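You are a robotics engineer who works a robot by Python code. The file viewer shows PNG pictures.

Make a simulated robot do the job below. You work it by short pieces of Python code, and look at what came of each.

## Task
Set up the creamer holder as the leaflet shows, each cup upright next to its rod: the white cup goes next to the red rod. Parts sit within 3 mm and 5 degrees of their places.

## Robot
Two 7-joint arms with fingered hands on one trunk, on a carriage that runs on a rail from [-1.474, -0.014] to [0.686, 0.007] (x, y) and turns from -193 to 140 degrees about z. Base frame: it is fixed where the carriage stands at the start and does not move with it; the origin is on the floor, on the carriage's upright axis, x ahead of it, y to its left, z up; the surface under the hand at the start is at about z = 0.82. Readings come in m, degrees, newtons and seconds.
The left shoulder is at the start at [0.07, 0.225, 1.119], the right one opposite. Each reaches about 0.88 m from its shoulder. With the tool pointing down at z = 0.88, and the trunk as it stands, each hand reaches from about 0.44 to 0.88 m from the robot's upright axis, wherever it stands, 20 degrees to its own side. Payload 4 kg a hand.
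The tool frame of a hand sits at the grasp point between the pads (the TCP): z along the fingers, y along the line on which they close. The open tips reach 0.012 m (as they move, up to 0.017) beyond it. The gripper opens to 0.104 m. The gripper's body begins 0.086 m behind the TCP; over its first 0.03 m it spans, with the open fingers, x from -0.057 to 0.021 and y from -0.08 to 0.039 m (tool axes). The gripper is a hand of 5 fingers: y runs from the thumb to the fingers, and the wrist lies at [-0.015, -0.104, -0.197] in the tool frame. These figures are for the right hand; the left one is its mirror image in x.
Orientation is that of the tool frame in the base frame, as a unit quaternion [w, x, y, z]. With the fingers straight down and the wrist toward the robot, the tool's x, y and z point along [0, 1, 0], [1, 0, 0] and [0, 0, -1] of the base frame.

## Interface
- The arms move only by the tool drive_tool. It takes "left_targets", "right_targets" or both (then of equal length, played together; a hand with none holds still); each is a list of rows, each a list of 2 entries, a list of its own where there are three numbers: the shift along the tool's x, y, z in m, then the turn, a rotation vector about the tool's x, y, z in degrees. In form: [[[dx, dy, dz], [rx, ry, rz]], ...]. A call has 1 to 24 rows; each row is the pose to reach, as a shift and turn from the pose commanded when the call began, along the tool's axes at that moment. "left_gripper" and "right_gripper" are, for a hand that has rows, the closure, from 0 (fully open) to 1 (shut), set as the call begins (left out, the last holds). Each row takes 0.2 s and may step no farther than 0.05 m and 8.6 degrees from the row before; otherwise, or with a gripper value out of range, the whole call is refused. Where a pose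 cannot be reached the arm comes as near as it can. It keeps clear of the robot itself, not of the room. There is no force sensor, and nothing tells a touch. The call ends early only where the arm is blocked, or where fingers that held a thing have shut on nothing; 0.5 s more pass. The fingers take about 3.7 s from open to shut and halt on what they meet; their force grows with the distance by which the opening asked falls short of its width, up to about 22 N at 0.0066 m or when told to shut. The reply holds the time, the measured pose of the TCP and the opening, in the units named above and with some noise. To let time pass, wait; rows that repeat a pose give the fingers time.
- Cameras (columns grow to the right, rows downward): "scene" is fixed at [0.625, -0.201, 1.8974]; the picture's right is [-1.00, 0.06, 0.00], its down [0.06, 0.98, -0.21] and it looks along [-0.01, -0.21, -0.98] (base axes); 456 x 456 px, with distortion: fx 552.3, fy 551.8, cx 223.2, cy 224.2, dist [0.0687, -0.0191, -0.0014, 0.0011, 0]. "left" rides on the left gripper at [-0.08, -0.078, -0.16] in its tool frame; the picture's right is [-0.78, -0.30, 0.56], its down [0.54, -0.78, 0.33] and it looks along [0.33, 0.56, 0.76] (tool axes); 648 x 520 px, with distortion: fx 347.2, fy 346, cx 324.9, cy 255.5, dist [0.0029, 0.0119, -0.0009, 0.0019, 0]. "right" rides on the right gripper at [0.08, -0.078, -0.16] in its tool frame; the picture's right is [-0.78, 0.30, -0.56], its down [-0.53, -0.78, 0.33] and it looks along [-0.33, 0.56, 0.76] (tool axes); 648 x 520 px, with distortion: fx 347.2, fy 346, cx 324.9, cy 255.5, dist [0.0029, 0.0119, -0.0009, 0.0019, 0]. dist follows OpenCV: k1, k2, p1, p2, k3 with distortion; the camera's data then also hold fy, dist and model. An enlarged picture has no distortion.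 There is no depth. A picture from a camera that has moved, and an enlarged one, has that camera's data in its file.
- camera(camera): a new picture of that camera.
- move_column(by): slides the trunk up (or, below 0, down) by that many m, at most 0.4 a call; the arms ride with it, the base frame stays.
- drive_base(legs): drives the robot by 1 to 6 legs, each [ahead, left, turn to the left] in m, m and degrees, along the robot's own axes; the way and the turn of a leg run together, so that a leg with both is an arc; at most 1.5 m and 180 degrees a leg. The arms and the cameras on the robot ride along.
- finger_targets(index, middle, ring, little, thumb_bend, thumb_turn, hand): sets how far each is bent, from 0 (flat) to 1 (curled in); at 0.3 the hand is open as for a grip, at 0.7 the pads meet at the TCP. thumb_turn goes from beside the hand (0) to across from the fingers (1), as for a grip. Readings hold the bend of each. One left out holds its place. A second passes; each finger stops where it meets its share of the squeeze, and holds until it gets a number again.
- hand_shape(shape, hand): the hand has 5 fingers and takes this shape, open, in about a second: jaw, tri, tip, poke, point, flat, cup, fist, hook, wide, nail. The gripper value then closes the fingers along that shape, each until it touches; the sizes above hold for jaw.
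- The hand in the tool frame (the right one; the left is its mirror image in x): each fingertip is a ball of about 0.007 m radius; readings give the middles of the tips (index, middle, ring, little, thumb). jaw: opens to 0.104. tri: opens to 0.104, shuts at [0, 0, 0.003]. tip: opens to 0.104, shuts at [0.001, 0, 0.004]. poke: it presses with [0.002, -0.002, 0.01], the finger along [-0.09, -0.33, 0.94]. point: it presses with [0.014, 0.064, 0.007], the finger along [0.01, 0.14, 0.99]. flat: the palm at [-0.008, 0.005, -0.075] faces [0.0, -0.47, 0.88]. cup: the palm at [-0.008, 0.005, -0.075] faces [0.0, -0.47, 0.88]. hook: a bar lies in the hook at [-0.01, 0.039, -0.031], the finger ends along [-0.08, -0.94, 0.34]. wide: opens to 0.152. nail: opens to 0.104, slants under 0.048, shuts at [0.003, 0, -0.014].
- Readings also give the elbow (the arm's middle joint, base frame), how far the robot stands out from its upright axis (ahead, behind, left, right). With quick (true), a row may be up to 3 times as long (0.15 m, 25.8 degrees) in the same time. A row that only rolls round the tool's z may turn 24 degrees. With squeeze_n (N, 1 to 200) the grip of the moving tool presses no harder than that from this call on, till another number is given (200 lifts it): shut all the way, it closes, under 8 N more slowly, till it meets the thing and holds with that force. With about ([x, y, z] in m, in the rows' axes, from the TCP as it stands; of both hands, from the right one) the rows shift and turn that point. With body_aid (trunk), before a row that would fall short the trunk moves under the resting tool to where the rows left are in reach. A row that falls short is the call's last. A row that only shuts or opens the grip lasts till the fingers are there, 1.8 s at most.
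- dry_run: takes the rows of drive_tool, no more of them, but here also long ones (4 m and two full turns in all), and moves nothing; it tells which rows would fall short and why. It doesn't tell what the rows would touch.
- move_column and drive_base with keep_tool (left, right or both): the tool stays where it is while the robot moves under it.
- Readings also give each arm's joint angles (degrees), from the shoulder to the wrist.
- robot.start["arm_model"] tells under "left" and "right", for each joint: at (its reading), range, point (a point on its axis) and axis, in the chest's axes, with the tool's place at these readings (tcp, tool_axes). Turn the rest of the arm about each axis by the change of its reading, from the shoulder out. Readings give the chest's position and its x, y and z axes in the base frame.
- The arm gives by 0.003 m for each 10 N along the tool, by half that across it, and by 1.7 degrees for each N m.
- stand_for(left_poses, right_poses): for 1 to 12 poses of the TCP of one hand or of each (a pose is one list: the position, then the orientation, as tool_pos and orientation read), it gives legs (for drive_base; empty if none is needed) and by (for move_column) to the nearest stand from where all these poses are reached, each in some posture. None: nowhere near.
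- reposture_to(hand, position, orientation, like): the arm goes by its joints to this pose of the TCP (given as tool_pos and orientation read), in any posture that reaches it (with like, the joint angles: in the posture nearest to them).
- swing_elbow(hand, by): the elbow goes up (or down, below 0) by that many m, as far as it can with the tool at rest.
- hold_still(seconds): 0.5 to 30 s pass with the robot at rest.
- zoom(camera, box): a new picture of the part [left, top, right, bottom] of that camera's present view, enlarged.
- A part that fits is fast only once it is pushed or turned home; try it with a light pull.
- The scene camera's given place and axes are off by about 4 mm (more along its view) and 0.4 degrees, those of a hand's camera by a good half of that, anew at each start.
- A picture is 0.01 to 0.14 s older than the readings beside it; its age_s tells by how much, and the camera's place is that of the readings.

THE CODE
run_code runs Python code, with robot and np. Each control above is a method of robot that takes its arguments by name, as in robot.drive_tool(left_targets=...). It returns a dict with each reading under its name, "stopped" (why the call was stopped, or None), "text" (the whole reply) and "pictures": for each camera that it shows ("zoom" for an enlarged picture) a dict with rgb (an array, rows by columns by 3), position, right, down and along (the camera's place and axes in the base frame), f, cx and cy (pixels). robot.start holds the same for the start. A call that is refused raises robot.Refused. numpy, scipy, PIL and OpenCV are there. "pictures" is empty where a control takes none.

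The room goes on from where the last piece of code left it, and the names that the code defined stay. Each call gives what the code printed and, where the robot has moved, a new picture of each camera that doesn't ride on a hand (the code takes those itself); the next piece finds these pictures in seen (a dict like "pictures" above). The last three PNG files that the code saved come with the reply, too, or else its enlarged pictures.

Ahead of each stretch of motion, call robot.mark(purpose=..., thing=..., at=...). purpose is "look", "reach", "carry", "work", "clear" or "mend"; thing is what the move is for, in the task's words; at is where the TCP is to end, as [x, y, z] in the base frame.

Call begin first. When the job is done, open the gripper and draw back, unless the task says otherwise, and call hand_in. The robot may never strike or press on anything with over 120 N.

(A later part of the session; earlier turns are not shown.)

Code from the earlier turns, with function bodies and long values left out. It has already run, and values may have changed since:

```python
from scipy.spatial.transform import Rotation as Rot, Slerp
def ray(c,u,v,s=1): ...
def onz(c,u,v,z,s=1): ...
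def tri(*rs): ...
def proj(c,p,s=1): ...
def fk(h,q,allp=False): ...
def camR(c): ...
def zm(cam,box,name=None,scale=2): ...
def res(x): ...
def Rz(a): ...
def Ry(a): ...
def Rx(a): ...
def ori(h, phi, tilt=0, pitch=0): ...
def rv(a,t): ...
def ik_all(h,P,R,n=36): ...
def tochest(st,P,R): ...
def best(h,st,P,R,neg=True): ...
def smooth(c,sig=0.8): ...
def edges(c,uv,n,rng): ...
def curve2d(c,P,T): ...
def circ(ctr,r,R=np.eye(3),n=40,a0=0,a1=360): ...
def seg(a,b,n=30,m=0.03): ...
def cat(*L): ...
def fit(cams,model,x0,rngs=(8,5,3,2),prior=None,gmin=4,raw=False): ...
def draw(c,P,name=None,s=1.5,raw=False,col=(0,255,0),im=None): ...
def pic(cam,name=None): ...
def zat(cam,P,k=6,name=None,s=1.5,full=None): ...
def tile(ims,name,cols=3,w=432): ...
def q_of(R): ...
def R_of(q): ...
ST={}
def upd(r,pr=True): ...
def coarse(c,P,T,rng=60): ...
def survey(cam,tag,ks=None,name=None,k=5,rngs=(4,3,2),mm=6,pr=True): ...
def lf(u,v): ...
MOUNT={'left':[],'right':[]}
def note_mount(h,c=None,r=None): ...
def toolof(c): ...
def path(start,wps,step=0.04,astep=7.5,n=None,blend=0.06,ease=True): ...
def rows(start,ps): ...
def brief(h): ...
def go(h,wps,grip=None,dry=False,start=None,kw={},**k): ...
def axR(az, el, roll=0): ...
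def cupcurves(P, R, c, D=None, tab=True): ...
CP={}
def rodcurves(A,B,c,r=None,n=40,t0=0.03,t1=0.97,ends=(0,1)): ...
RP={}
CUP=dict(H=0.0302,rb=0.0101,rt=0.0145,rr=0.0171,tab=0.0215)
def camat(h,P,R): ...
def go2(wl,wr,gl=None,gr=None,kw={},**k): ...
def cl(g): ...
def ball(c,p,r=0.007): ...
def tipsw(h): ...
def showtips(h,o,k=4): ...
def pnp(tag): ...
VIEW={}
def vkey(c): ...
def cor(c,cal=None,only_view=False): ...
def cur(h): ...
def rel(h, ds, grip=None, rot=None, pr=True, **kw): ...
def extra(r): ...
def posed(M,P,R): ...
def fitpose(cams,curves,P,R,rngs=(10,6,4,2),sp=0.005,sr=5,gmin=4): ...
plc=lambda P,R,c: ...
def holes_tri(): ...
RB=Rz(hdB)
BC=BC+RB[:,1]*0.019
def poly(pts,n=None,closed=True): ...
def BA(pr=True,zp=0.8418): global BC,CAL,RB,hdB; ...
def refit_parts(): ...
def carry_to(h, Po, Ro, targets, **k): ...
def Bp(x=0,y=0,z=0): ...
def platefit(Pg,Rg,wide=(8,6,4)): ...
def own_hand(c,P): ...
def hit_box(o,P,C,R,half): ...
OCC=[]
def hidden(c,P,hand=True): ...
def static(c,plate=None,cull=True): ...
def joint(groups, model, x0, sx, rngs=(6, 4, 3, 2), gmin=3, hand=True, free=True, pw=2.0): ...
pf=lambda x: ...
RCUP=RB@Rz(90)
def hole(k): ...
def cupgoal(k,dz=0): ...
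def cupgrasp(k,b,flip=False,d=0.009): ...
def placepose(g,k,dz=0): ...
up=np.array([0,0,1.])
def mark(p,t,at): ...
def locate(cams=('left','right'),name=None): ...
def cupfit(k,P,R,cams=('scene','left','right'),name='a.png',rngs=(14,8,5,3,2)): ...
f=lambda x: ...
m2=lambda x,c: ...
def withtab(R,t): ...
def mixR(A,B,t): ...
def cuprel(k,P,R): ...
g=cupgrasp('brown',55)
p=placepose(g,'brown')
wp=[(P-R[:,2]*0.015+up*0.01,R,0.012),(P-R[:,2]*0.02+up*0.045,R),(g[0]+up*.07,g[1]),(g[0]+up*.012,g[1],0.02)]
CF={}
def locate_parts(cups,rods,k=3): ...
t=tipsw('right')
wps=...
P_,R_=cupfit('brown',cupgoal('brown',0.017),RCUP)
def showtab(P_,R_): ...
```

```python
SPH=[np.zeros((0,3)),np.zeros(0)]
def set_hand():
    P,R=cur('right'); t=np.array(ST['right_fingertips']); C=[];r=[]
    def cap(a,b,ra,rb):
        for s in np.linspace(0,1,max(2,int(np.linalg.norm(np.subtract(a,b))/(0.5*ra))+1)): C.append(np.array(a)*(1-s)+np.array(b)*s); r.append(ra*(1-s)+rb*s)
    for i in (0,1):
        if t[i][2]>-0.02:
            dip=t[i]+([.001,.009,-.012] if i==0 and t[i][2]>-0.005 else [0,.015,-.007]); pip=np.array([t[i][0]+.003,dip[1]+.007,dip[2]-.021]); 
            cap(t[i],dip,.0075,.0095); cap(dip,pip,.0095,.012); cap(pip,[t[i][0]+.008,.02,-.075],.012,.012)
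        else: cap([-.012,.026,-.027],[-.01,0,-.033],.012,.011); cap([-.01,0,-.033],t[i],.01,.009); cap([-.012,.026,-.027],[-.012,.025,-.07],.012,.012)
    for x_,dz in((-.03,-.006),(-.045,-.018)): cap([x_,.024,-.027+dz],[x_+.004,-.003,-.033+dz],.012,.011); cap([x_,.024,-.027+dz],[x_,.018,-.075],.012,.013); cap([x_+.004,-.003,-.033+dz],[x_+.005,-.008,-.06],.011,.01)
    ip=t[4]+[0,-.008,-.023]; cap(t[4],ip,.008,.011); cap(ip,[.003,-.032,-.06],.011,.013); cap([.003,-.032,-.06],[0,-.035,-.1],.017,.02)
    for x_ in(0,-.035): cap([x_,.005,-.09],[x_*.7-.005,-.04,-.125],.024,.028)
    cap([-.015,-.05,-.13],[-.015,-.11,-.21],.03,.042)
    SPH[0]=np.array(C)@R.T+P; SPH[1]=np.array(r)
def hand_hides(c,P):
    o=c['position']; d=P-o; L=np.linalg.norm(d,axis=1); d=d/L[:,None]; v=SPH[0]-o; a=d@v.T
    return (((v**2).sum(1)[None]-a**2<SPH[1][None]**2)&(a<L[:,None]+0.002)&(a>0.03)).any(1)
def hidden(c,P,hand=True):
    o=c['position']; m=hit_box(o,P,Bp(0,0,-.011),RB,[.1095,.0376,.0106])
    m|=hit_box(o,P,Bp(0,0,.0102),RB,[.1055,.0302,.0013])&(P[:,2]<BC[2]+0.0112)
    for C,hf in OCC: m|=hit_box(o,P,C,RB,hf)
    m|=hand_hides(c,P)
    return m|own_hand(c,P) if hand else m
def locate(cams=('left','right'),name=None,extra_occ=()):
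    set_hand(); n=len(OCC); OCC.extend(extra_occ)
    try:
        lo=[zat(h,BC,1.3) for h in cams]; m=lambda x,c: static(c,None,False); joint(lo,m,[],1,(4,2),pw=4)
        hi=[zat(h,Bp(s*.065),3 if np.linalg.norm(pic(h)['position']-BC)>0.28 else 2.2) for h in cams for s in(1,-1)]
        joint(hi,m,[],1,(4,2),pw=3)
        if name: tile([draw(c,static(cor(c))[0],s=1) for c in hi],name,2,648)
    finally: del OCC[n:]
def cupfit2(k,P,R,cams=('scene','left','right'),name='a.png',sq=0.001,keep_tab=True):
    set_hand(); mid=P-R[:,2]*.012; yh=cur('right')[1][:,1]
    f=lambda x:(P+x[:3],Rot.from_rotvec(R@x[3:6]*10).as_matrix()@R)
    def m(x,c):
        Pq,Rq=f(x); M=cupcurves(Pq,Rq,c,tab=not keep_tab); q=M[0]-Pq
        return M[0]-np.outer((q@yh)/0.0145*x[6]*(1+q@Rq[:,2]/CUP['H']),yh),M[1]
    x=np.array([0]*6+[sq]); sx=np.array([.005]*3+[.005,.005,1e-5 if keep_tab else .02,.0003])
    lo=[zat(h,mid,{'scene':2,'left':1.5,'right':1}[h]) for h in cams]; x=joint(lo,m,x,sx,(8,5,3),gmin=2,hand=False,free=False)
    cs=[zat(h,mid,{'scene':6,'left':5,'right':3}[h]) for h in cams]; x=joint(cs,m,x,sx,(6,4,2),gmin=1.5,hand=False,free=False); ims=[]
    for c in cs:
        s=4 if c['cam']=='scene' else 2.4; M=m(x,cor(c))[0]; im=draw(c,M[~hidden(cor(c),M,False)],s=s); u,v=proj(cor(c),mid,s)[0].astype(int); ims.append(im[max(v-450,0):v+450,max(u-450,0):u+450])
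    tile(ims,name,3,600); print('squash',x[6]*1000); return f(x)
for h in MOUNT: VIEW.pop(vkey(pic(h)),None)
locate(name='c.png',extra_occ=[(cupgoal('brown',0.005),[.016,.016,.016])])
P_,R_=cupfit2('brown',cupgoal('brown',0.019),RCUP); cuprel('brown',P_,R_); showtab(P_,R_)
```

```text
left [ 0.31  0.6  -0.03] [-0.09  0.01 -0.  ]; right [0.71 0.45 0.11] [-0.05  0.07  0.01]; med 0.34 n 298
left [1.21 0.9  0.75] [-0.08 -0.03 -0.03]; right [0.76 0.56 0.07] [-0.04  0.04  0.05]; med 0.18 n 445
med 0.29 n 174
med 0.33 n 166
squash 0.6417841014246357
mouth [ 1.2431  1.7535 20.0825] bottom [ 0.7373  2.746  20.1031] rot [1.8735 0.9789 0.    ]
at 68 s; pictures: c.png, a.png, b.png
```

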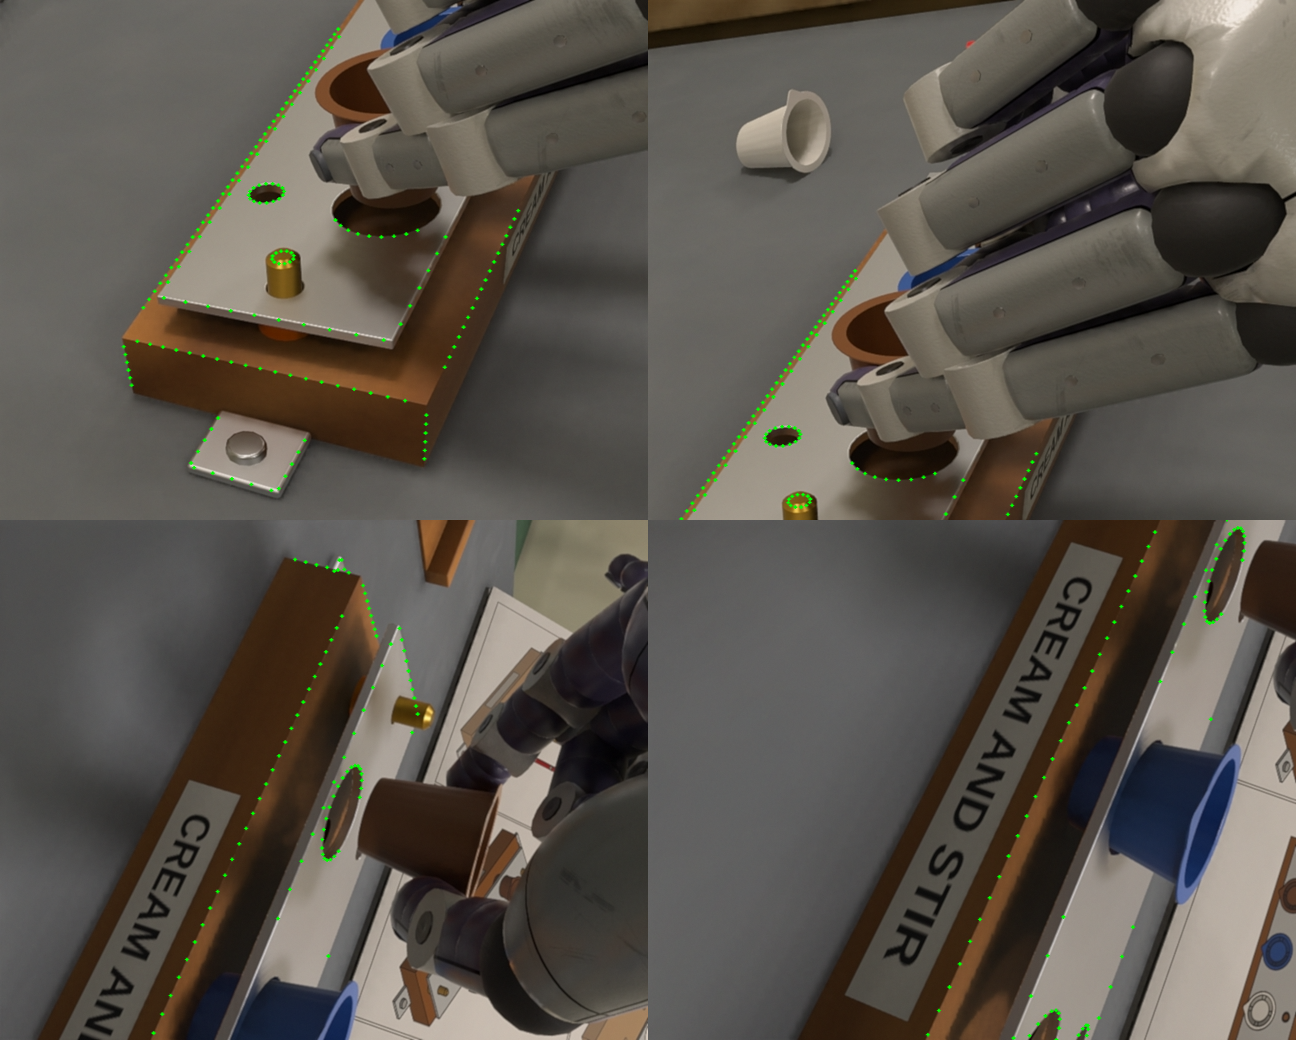

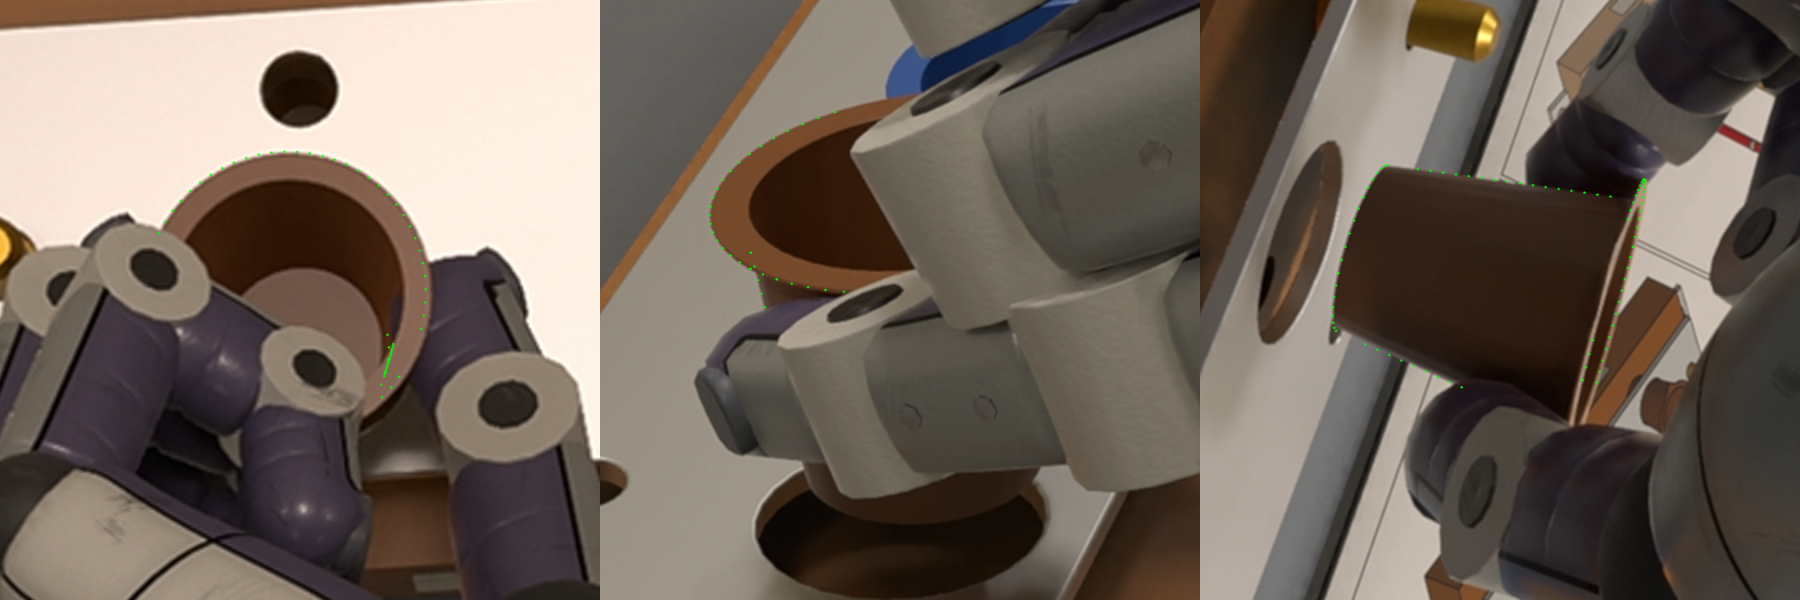

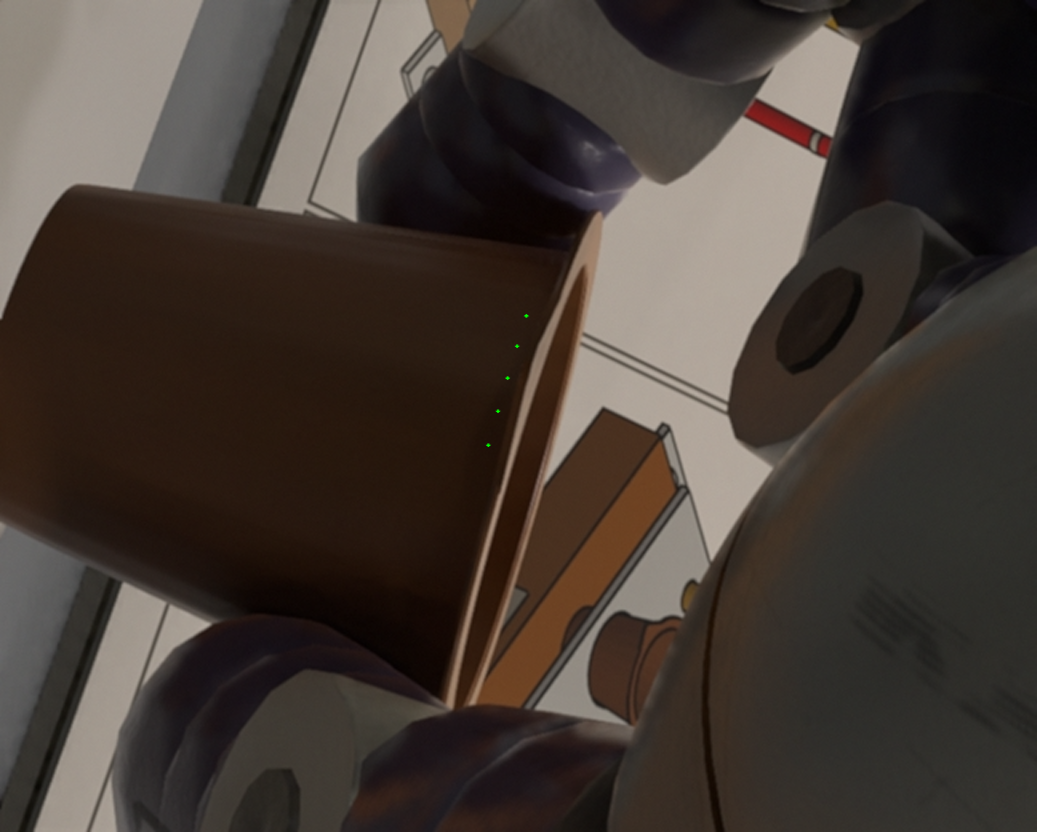

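```python
R_=withtab(R_,Rz(-3.3)@RCUP[:,0])
wps=carry_to('right',P_,R_,[(cupgoal('brown',0.014),RCUP,0.005),(cupgoal('brown',0.001),RCUP,0.0045)])
go('right',wps,ease=False)
locate(extra_occ=[(cupgoal('brown',-0.009),[.017,.019,.0095])]); P_,R_=cupfit2('brown',cupgoal('brown',0.002),RCUP); cuprel('brown',P_,R_); showtab(P_,R_)
```

```text
right t 69.3 P [ 0.674  -0.3957  0.8662] y [ 0.9958 -0.0903  0.0164] z [-0.067  -0.8378 -0.5418] gap 0.0206 q [-20.1, 13.4, -36.2, 105.6, -50.1, -26.6, -13.1] chest z 1.369 stopped None
left [ 0.23  0.59 -0.2 ] [-0.08 -0.02 -0.04]; right [0.04 0.73 0.1 ] [-0.08 -0.03 -0.02]; med 0.41 n 231
left [1.16 0.89 0.58] [-0.09 -0.02 -0.06]; right [0.02 0.79 0.04] [-0.08 -0.06 -0.02]; med 0.16 n 348
med 0.38 n 157
med 0.23 n 148
squash 0.46539960442135253
mouth [-1.3746 -0.147   0.947 ] bottom [-1.4663  0.2842  0.9502] rot [ 0.8162  0.1823 -0.    ]
at 69 s; pictures: scene, a.png, b.png
```

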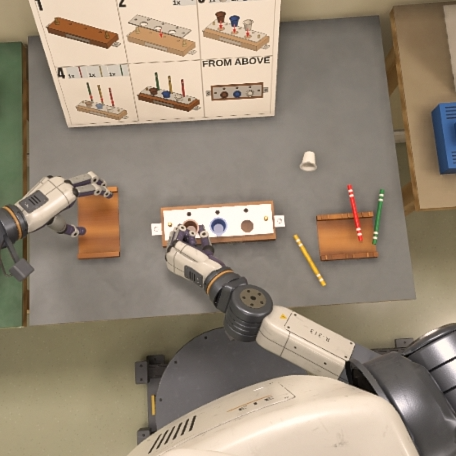

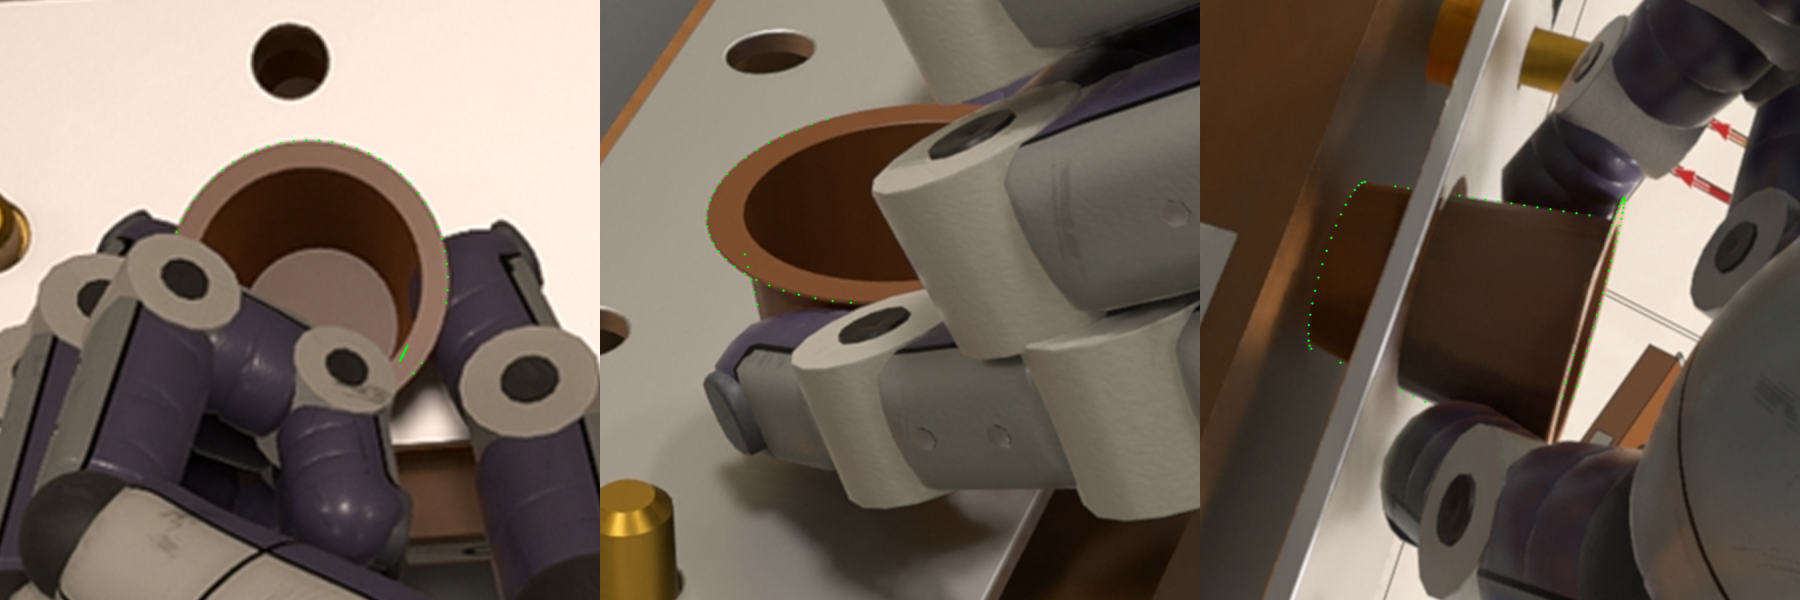

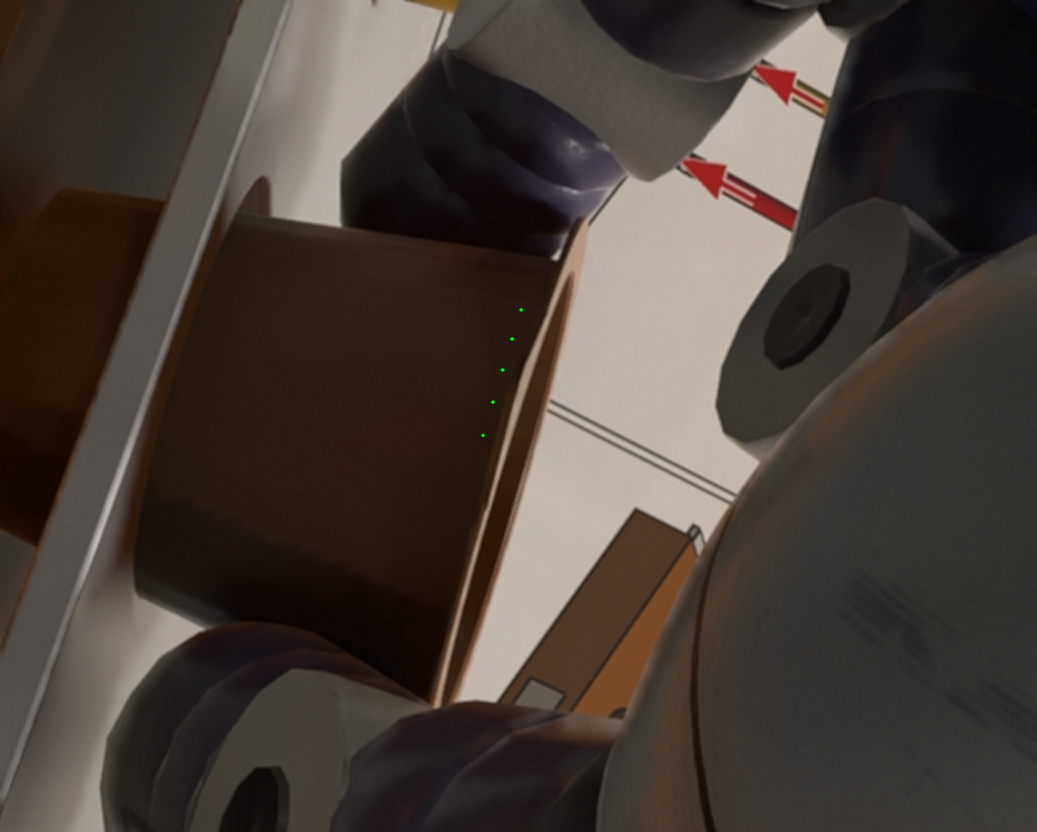

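```python
P,R=cur('right'); mark('clear','brown cup',P-R[:,2]*0.02+up*0.035)
rel('right',[[0.0012,0,-0.0006]]*2,grip=cl(0.034))
P,R=cur('right')
g=cupgrasp('white',55); p=placepose(g,'white')
back=[(P-R[:,2]*0.018+up*0.002,R,0.012),(P-R[:,2]*0.025+up*0.045,R)]
for name,mids in [('neg',[([0.56,-0.44,0.94],ori('right',-70,15)),([0.48,-0.50,0.92],ori('right',-140,-10))]),('pos',[([0.56,-0.44,0.94],ori('right',60,15)),([0.48,-0.48,0.92],ori('right',120,-10))])]:
    wp=back+mids+[(g[0]+up*.05,g[1]),(g[0]+up*.012,g[1],0.02)]
    print(name); go('right',wp+[g,(g[0]+up*.05,g[1])]+mids[::-1]+[(p[0]+up*.04,p[1]),p],dry=True)
g2=cupgrasp('white',48,True); p2=placepose(g2,'white')
print('flip'); go('right',back+[(g2[0]+up*.05,g2[1]),g2,(g2[0]+up*.05,g2[1]),([0.5,-0.46,0.93],ori('right',-100,-10)),(p2[0]+up*.04,p2[1]),p2],dry=True)
```

```text
right t 70.2 P [ 0.6749 -0.3953  0.8651] y [ 0.9958 -0.0901  0.0157] z [-0.0672 -0.837  -0.543 ] gap 0.0314 q [-20.0, 13.2, -36.2, 105.3, -50.3, -26.6, -13.1] chest z 1.369 stopped None
tips [[-0.0012, 0.0244, 0.0038], [-0.0084, -0.0043, -0.0484], [-0.0003, -0.025, 0.0034]]
neg
62 right hand would fall short: row 14 (row 14: the arm would meet the robot's body; short by 0.011 m and 122.0 degrees; another posture of the arm reaches the last pose; with body_aid the robot looks for a place from which the rows are in reach)
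right fingertips at the last pose, as now bent (base frame): [[0.588, -0.405, 0.863], [0.565, -0.363, 0.9], [0.561, -0.365, 0.918], [0.56, -0.367, 0.931], [0.539, -0.398, 0.863]]
pos
60 every row is in reach
right fingertips at the last pose, as now bent (base frame): [[0.588, -0.405, 0.863], [0.565, -0.363, 0.9], [0.561, -0.365, 0.918], [0.56, -0.367, 0.931], [0.539, -0.398, 0.863]]
flip
40 every row is in reach
right fingertips at the last pose, as now bent (base frame): [[0.54, -0.398, 0.863], [0.573, -0.358, 0.892], [0.578, -0.341, 0.885], [0.581, -0.329, 0.881], [0.589, -0.404, 0.864]]
at 70 s; pictures: scene
```

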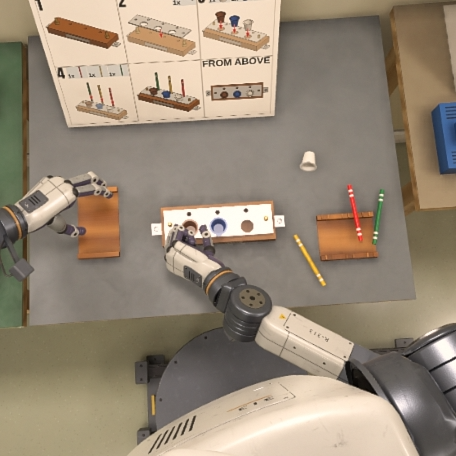

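```python
mids=[([0.58,-0.42,0.94],ori('right',50,25)),([0.49,-0.48,0.925],ori('right',115,-5))]
wp=back+mids+[(g[0]+up*.05,g[1]),(g[0]+up*.014,g[1],0.02)]
s=cur('right'); ps=path(s,wp,astep=8.2); print(len(ps))
r=upd(robot.drive_tool(right_targets=rows(s,ps[:8])),False); extra(r)
mark('reach','white cup',g[0])
r=upd(robot.drive_tool(right_targets=rows(ps[7],ps[8:]),right_gripper=cl(0.044)),False); extra(r); note_mount('right'); brief('right')
OCC.append((cupgoal('brown',-0.009),[.017,.019,.0095]))
locate(('left',))
for k in ['blue','brown']:
    CF[k]=cupfit(k,cupgoal(k,0.0),RCUP,cams=('scene','left'),name='c.png',rngs=(8,5,3,2)); cuprel(k,*CF[k])
cs,m=locate_parts(['white'],['red']); brief('right')
t=tipsw('right'); print((t[[0,4]]-g[0]-up*.014)@g[1])
showtips('right','left')
```

```text
29
right t 76.9 P [ 0.4309 -0.5235  0.8525] y [-0.9784  0.2065  0.0028] z [-0.0773 -0.3534 -0.9323] gap 0.0406 q [61.2, 39.3, -111.8, 91.2, 49.7, -93.8, -160.9] chest z 1.3687 stopped None
left [0.72 0.44 0.07] [-0.14  0.01  0.01]; med 0.35 n 317
left [0.98 0.92 0.71] [-0.11  0.02 -0.09]; med 0.16 n 471
blue mouth [ 0.6192 -0.3993  0.872 ] axis [ 0.0056 -0.0012  1.    ] tab [-0.0007  1.      0.0012] 0.33 0.87
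mouth [ 0.0019 -0.6415 -0.0888] bottom [-0.1674 -0.6037 -0.0883] rot [ 0.0669  0.3222 -0.5386]
brown mouth [ 0.6737 -0.3984  0.8721] axis [ 0.0036 -0.0017  1.    ] tab [-0.014   0.9999  0.0018] 0.28 0.86
mouth [-0.5065 -0.2287  0.0437] bottom [-0.6138 -0.1755  0.0439] rot [0.0994 0.2045 0.2239]
right [-0.9   1.37  0.23] [-0.15 -0.13  0.  ]; med 0.13 n 104
right [-1.61  1.23  0.92] [-0.19 -0.03 -0.09]; med 0.22 n 106
right t 76.9 P [ 0.4322 -0.5246  0.8505] y [-0.9786  0.2057 -0.0005] z [-0.0737 -0.3528 -0.9328] gap 0.0406 q [61.2, 39.3, -111.8, 91.2, 49.7, -93.8, -160.9] chest z 1.3687 stopped None
[[ 0.0019  0.0289  0.0061]
 [ 0.0019 -0.0304  0.0045]]
[[ 0.4034 -0.5206  0.8466]
 [ 0.4615 -0.5323  0.8482]]
at 77 s; pictures: scene, c.png, a.png, b.png
```

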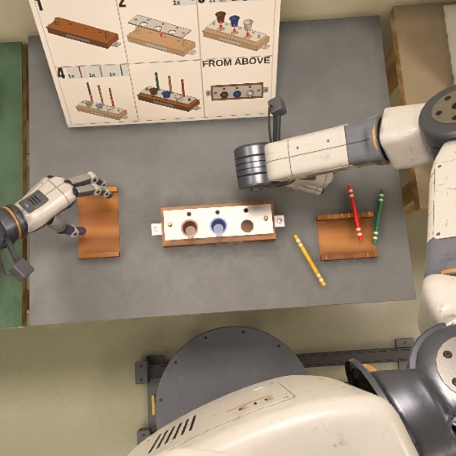

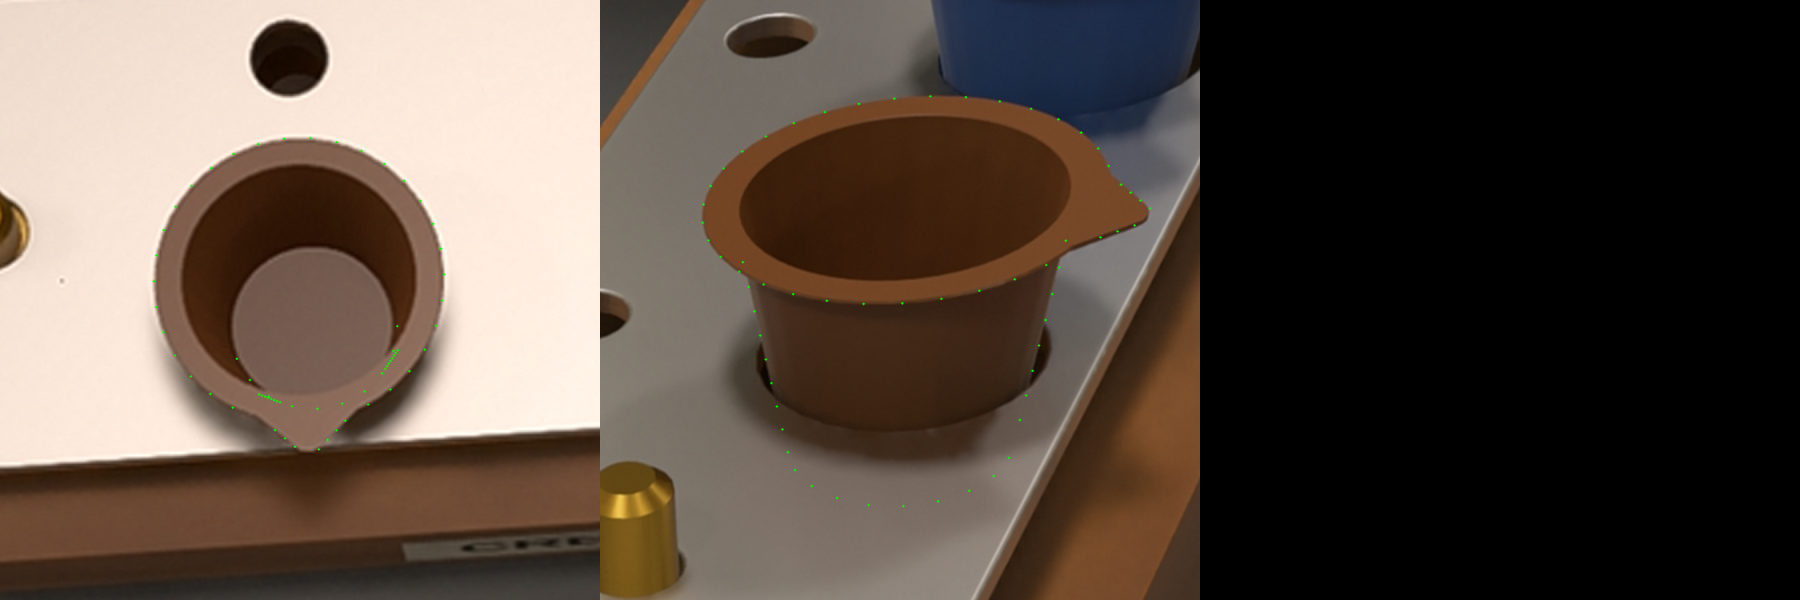

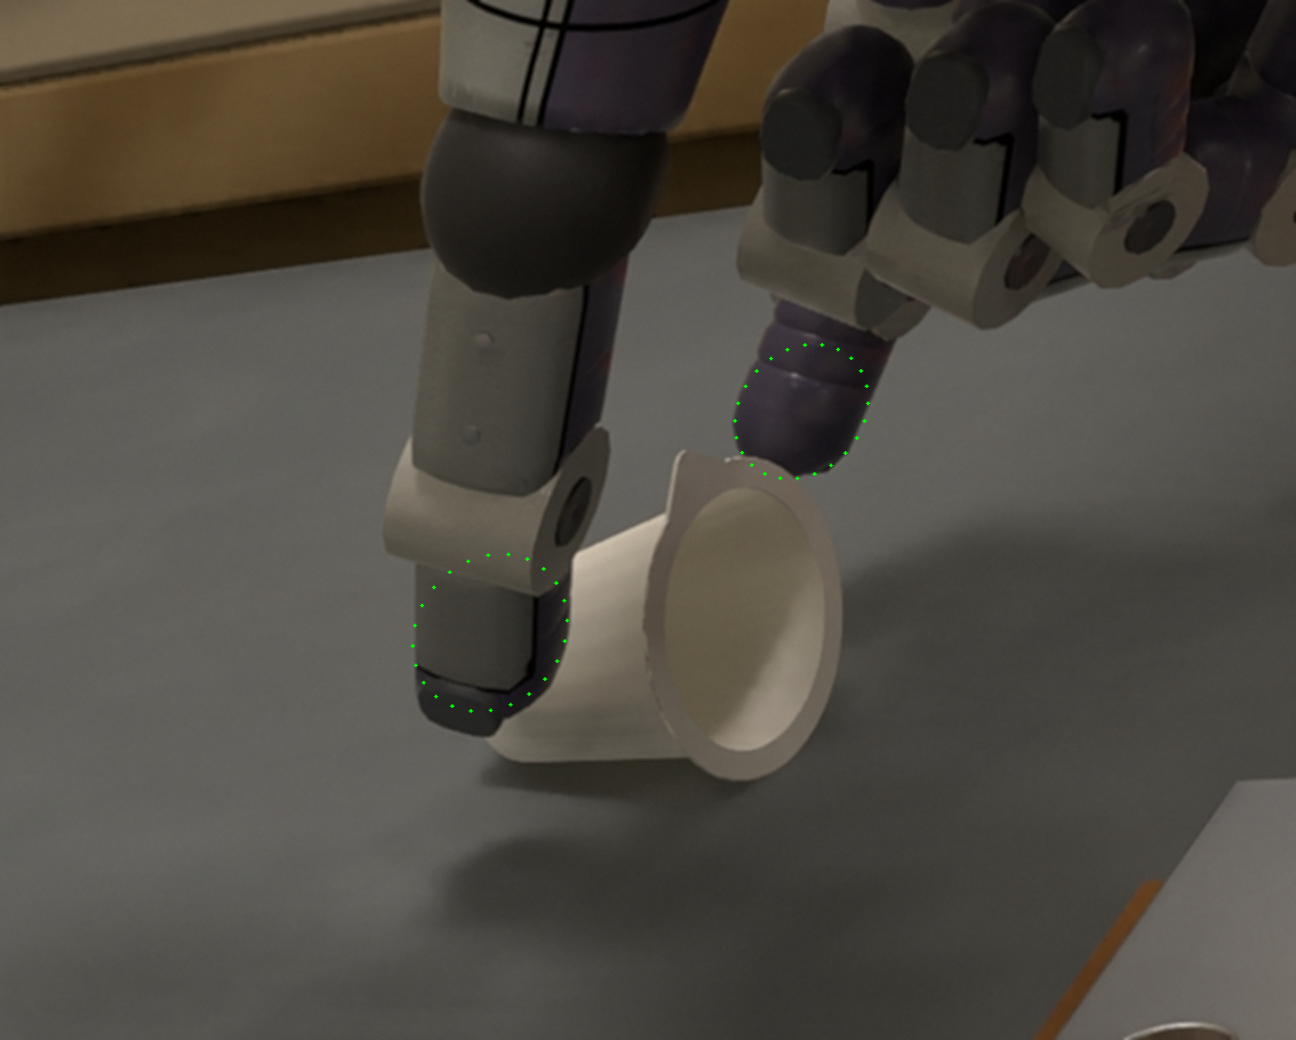

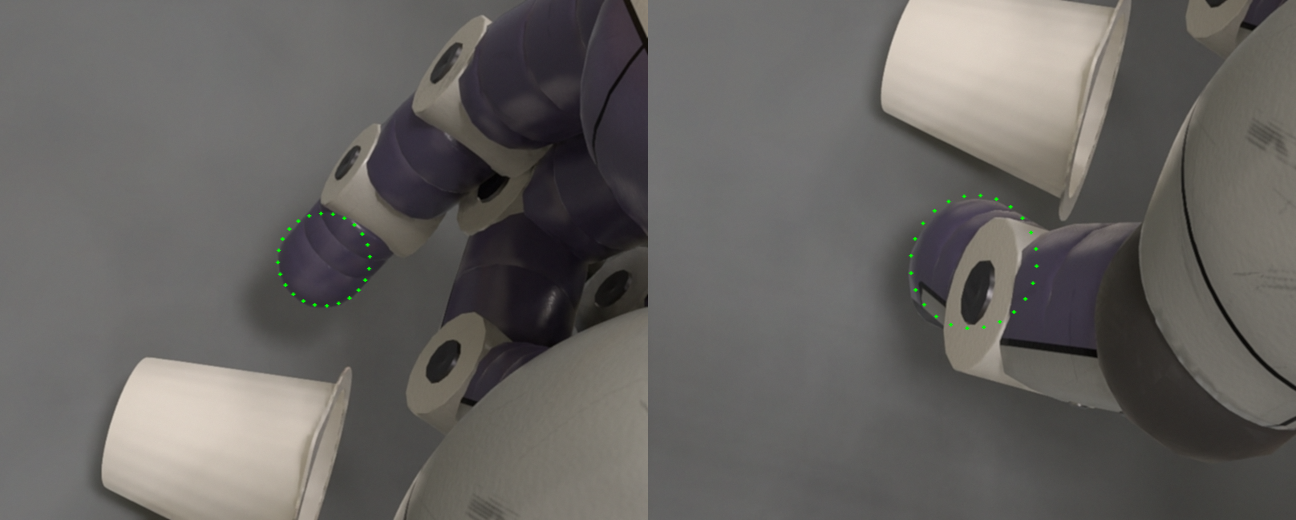

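```python
go('right',[(g[0]-up*0.0003,g[1],0.007)],ease=False)
rel('right',[[0,0,0]],grip=1,squeeze_n=2)
print(ST['right_finger_gap'])
tile([zat('left',CP['white'][0],8)['rgb'],zat('right',CP['white'][0],3)['rgb']],'a.png',2,648)
```

```text
right t 77.6 P [ 0.4299 -0.5231  0.8379] y [-0.9783  0.2073  0.001 ] z [-0.0781 -0.364  -0.9281] gap 0.0406 q [59.8, 38.3, -112.1, 89.2, 48.7, -92.4, -160.2] chest z 1.3687 stopped None
right t 78.9 P [ 0.4297 -0.523   0.838 ] y [-0.9782  0.2074  0.0007] z [-0.0777 -0.3631 -0.9285] gap 0.0206 q [59.8, 38.3, -112.1, 89.2, 48.8, -92.4, -160.2] chest z 1.3687 stopped None
tips [[-0.0005, 0.0171, 0.0037], [-0.0095, -0.0036, -0.0493], [0.0002, -0.0206, 0.0033]]
0.0206
at 79 s; pictures: scene, a.png
```

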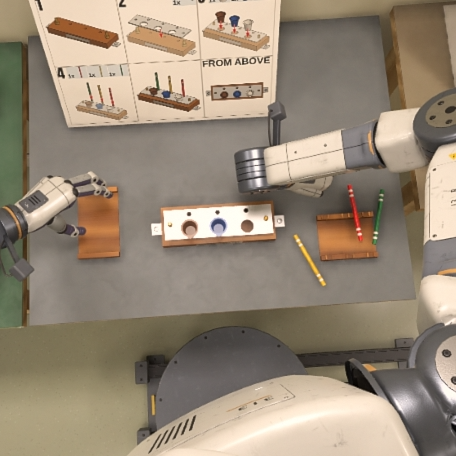

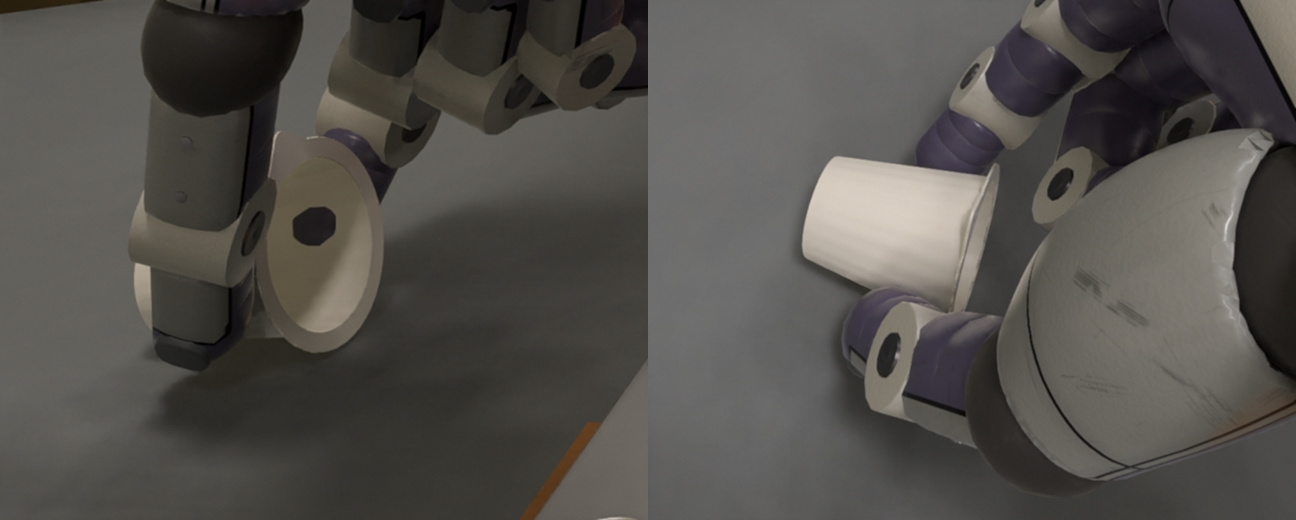

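```python
mark('carry','white cup',p[0]); print(p[0])
wp=[(g[0]+up*.035,g[1],0.02),([0.48,-0.48,0.925],ori('right',115,-5)),([0.535,-0.43,0.935],ori('right',50,25)),(p[0]+[-0.002,0,0.045],p[1]),(p[0]+[0,-0.001,0.018],p[1],0.014)]
go('right',wp,astep=8.2)
locate(name='c.png',extra_occ=[(cupgoal('white',0.003),[.016,.016,.016])])
P_,R_=cupfit2('white',cupgoal('white',0.018),RCUP,sq=0.0006); cuprel('white',P_,R_); showtab(P_,R_)
```

```text
[ 0.5646 -0.3962  0.8652]
right t 85.7 P [ 0.5683 -0.3949  0.8826] y [ 0.9917 -0.1286  0.0042] z [-0.1026 -0.8098 -0.5776] gap 0.0206 q [-32.2, 22.1, -23.5, 117.0, -35.1, -21.7, -21.8] chest z 1.3698 stopped None
left [ 0.55  0.58 -0.23] [-0.1   0.02 -0.  ]; right [1.02 0.61 0.53] [-0.07  0.08  0.02]; med 0.33 n 428
left [1.1  0.88 0.62] [-0.11  0.01 -0.09]; right [1.27 0.9  0.77] [ 0.    0.03 -0.04]; med 0.16 n 598
med 0.43 n 166
med 0.39 n 165
squash 0.23237821350153318
mouth [ 2.7474  0.5018 19.9218] bottom [ 2.8695  0.8671 19.9243] rot [ 0.6955 -0.2248  0.    ]
at 86 s; pictures: scene, c.png, a.png, b.png
```

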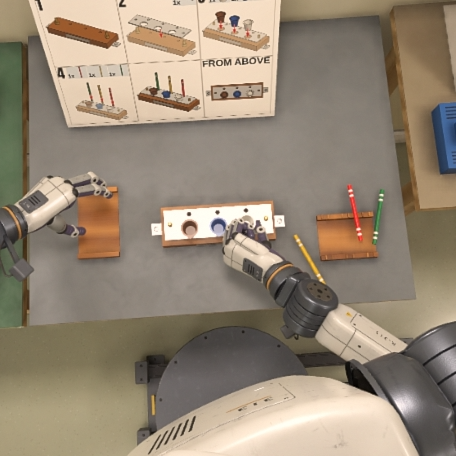

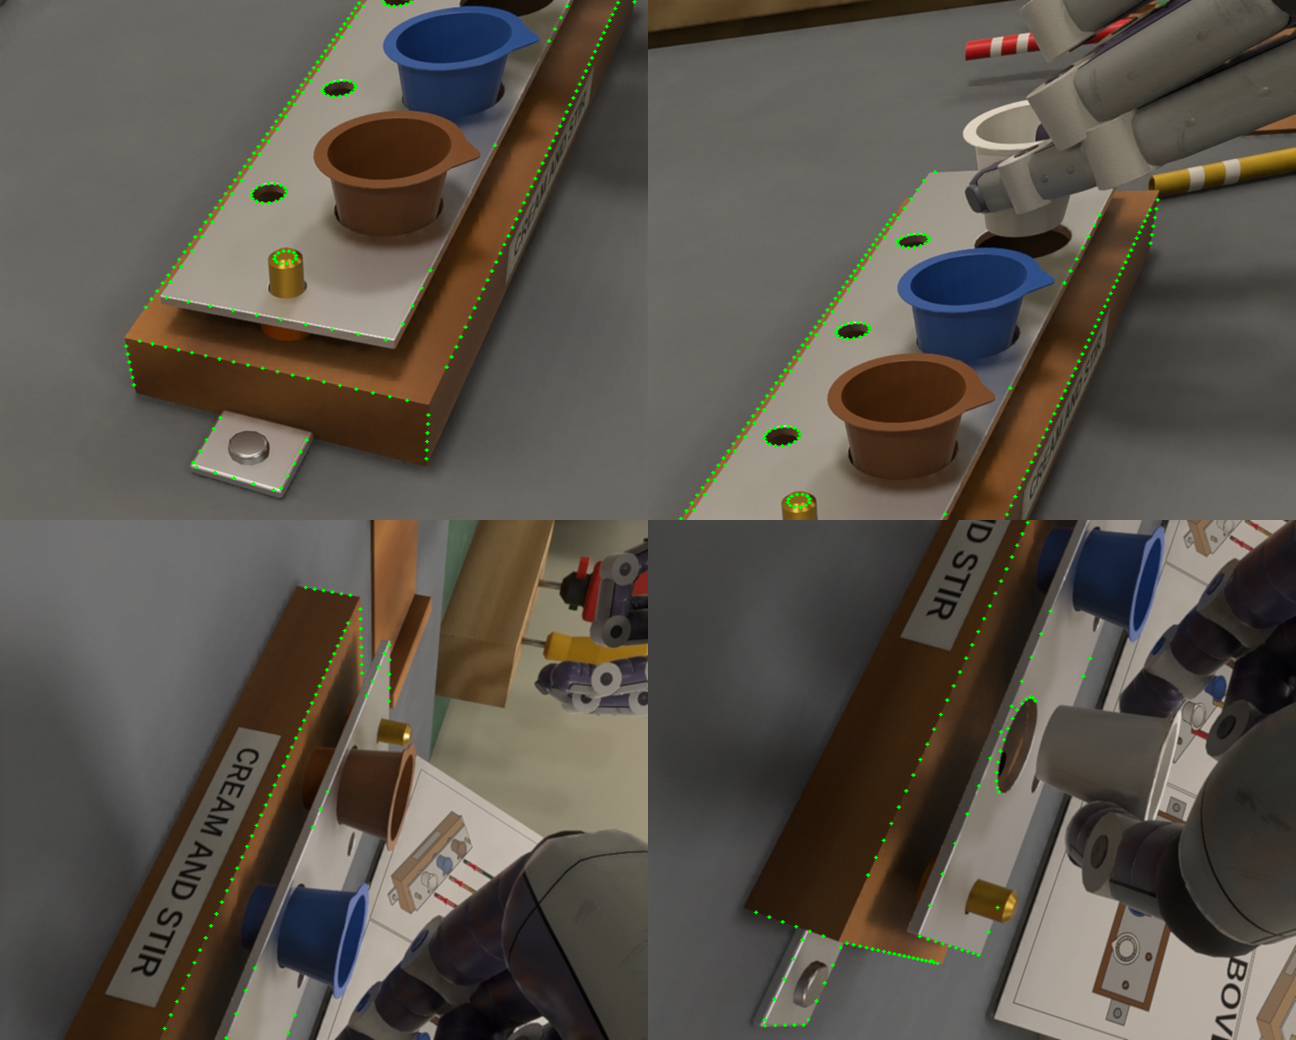

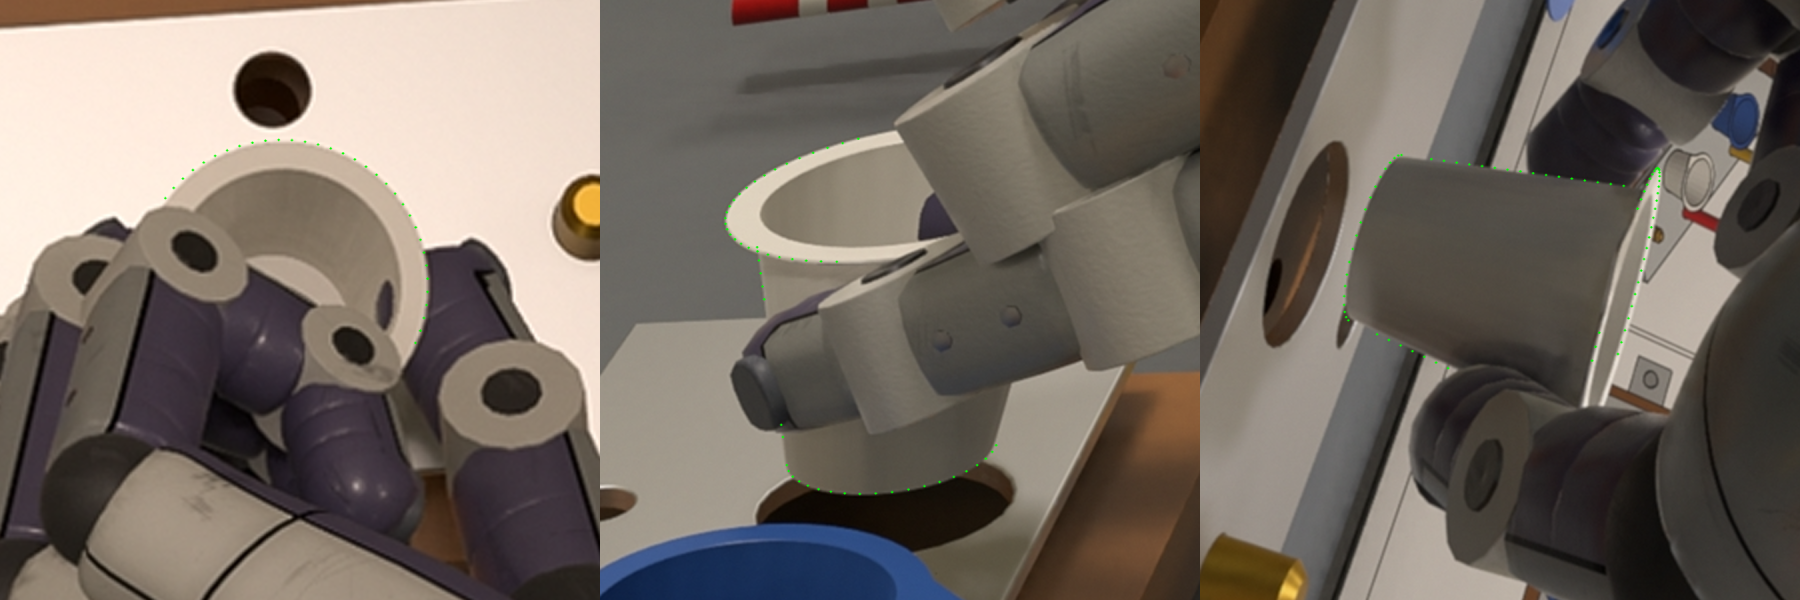

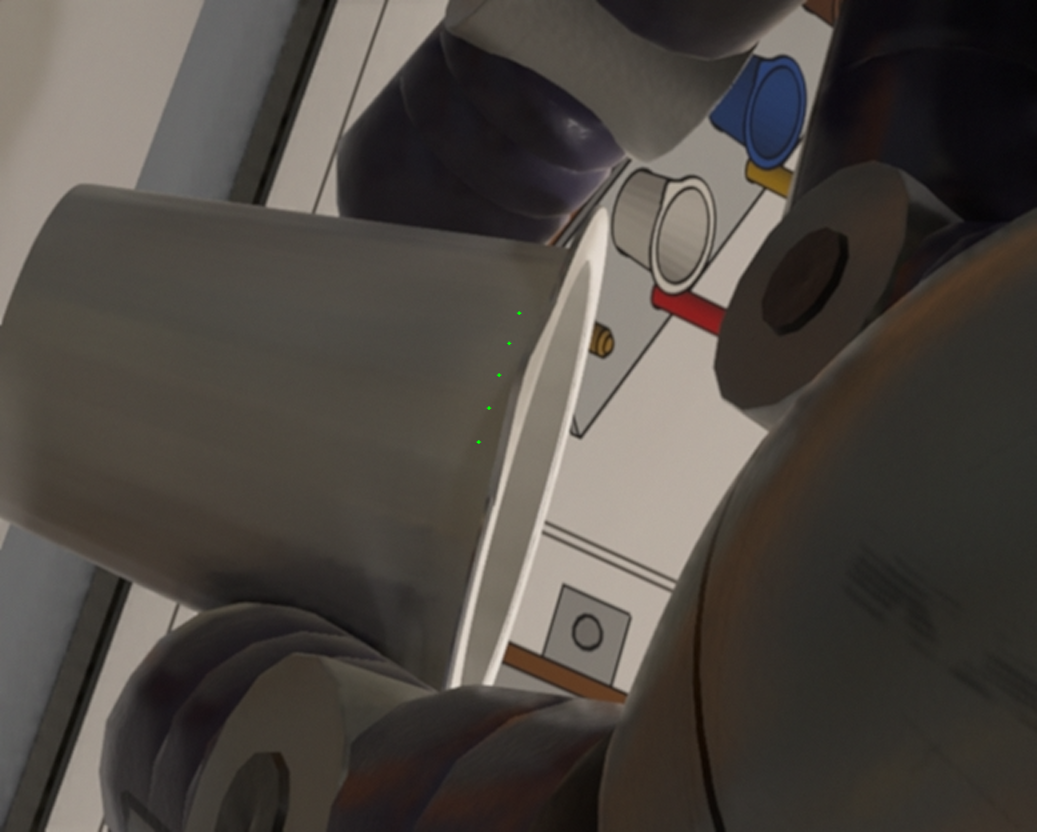

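```python
R_=withtab(R_,RCUP[:,0]); o=np.array([0.0005,0,0])
wps=carry_to('right',P_,R_,[(cupgoal('white',0.015)+o,RCUP,0.005),(cupgoal('white',0.002)+o,RCUP,0.0045)])
go('right',wps,ease=False)
locate(extra_occ=[(cupgoal('white',-0.009),[.017,.019,.0095])]); P_,R_=cupfit2('white',cupgoal('white',0.002),RCUP,sq=.0005); cuprel('white',P_,R_)
zat('right',cupgoal('white')+[.03,0,-.005],3,'b.png',1.5);
```

```text
right t 86.7 P [ 0.5659 -0.3962  0.8668] y [ 0.9919 -0.127   0.0011] z [-0.1041 -0.8178 -0.566 ] gap 0.0206 q [-32.6, 19.6, -21.7, 113.2, -38.0, -17.6, -21.2] chest z 1.3698 stopped None
left [ 0.51  0.51 -0.07] [-0.1   0.02  0.03]; right [0.08 0.34 0.34] [-0.05  0.01 -0.01]; med 0.33 n 376
left [0.99 0.93 0.74] [-0.09  0.02 -0.08]; right [-0.06  0.59  1.04] [-0.05 -0.04 -0.03]; med 0.17 n 531
med 0.4 n 131
med 0.42 n 120
squash 0.9063647863338649
mouth [-0.4267  2.7136  3.4652] bottom [-1.2526  2.2806  3.4796] rot [-0.8375  1.5589 -0.    ]
at 87 s; pictures: scene, a.png, b.png
```

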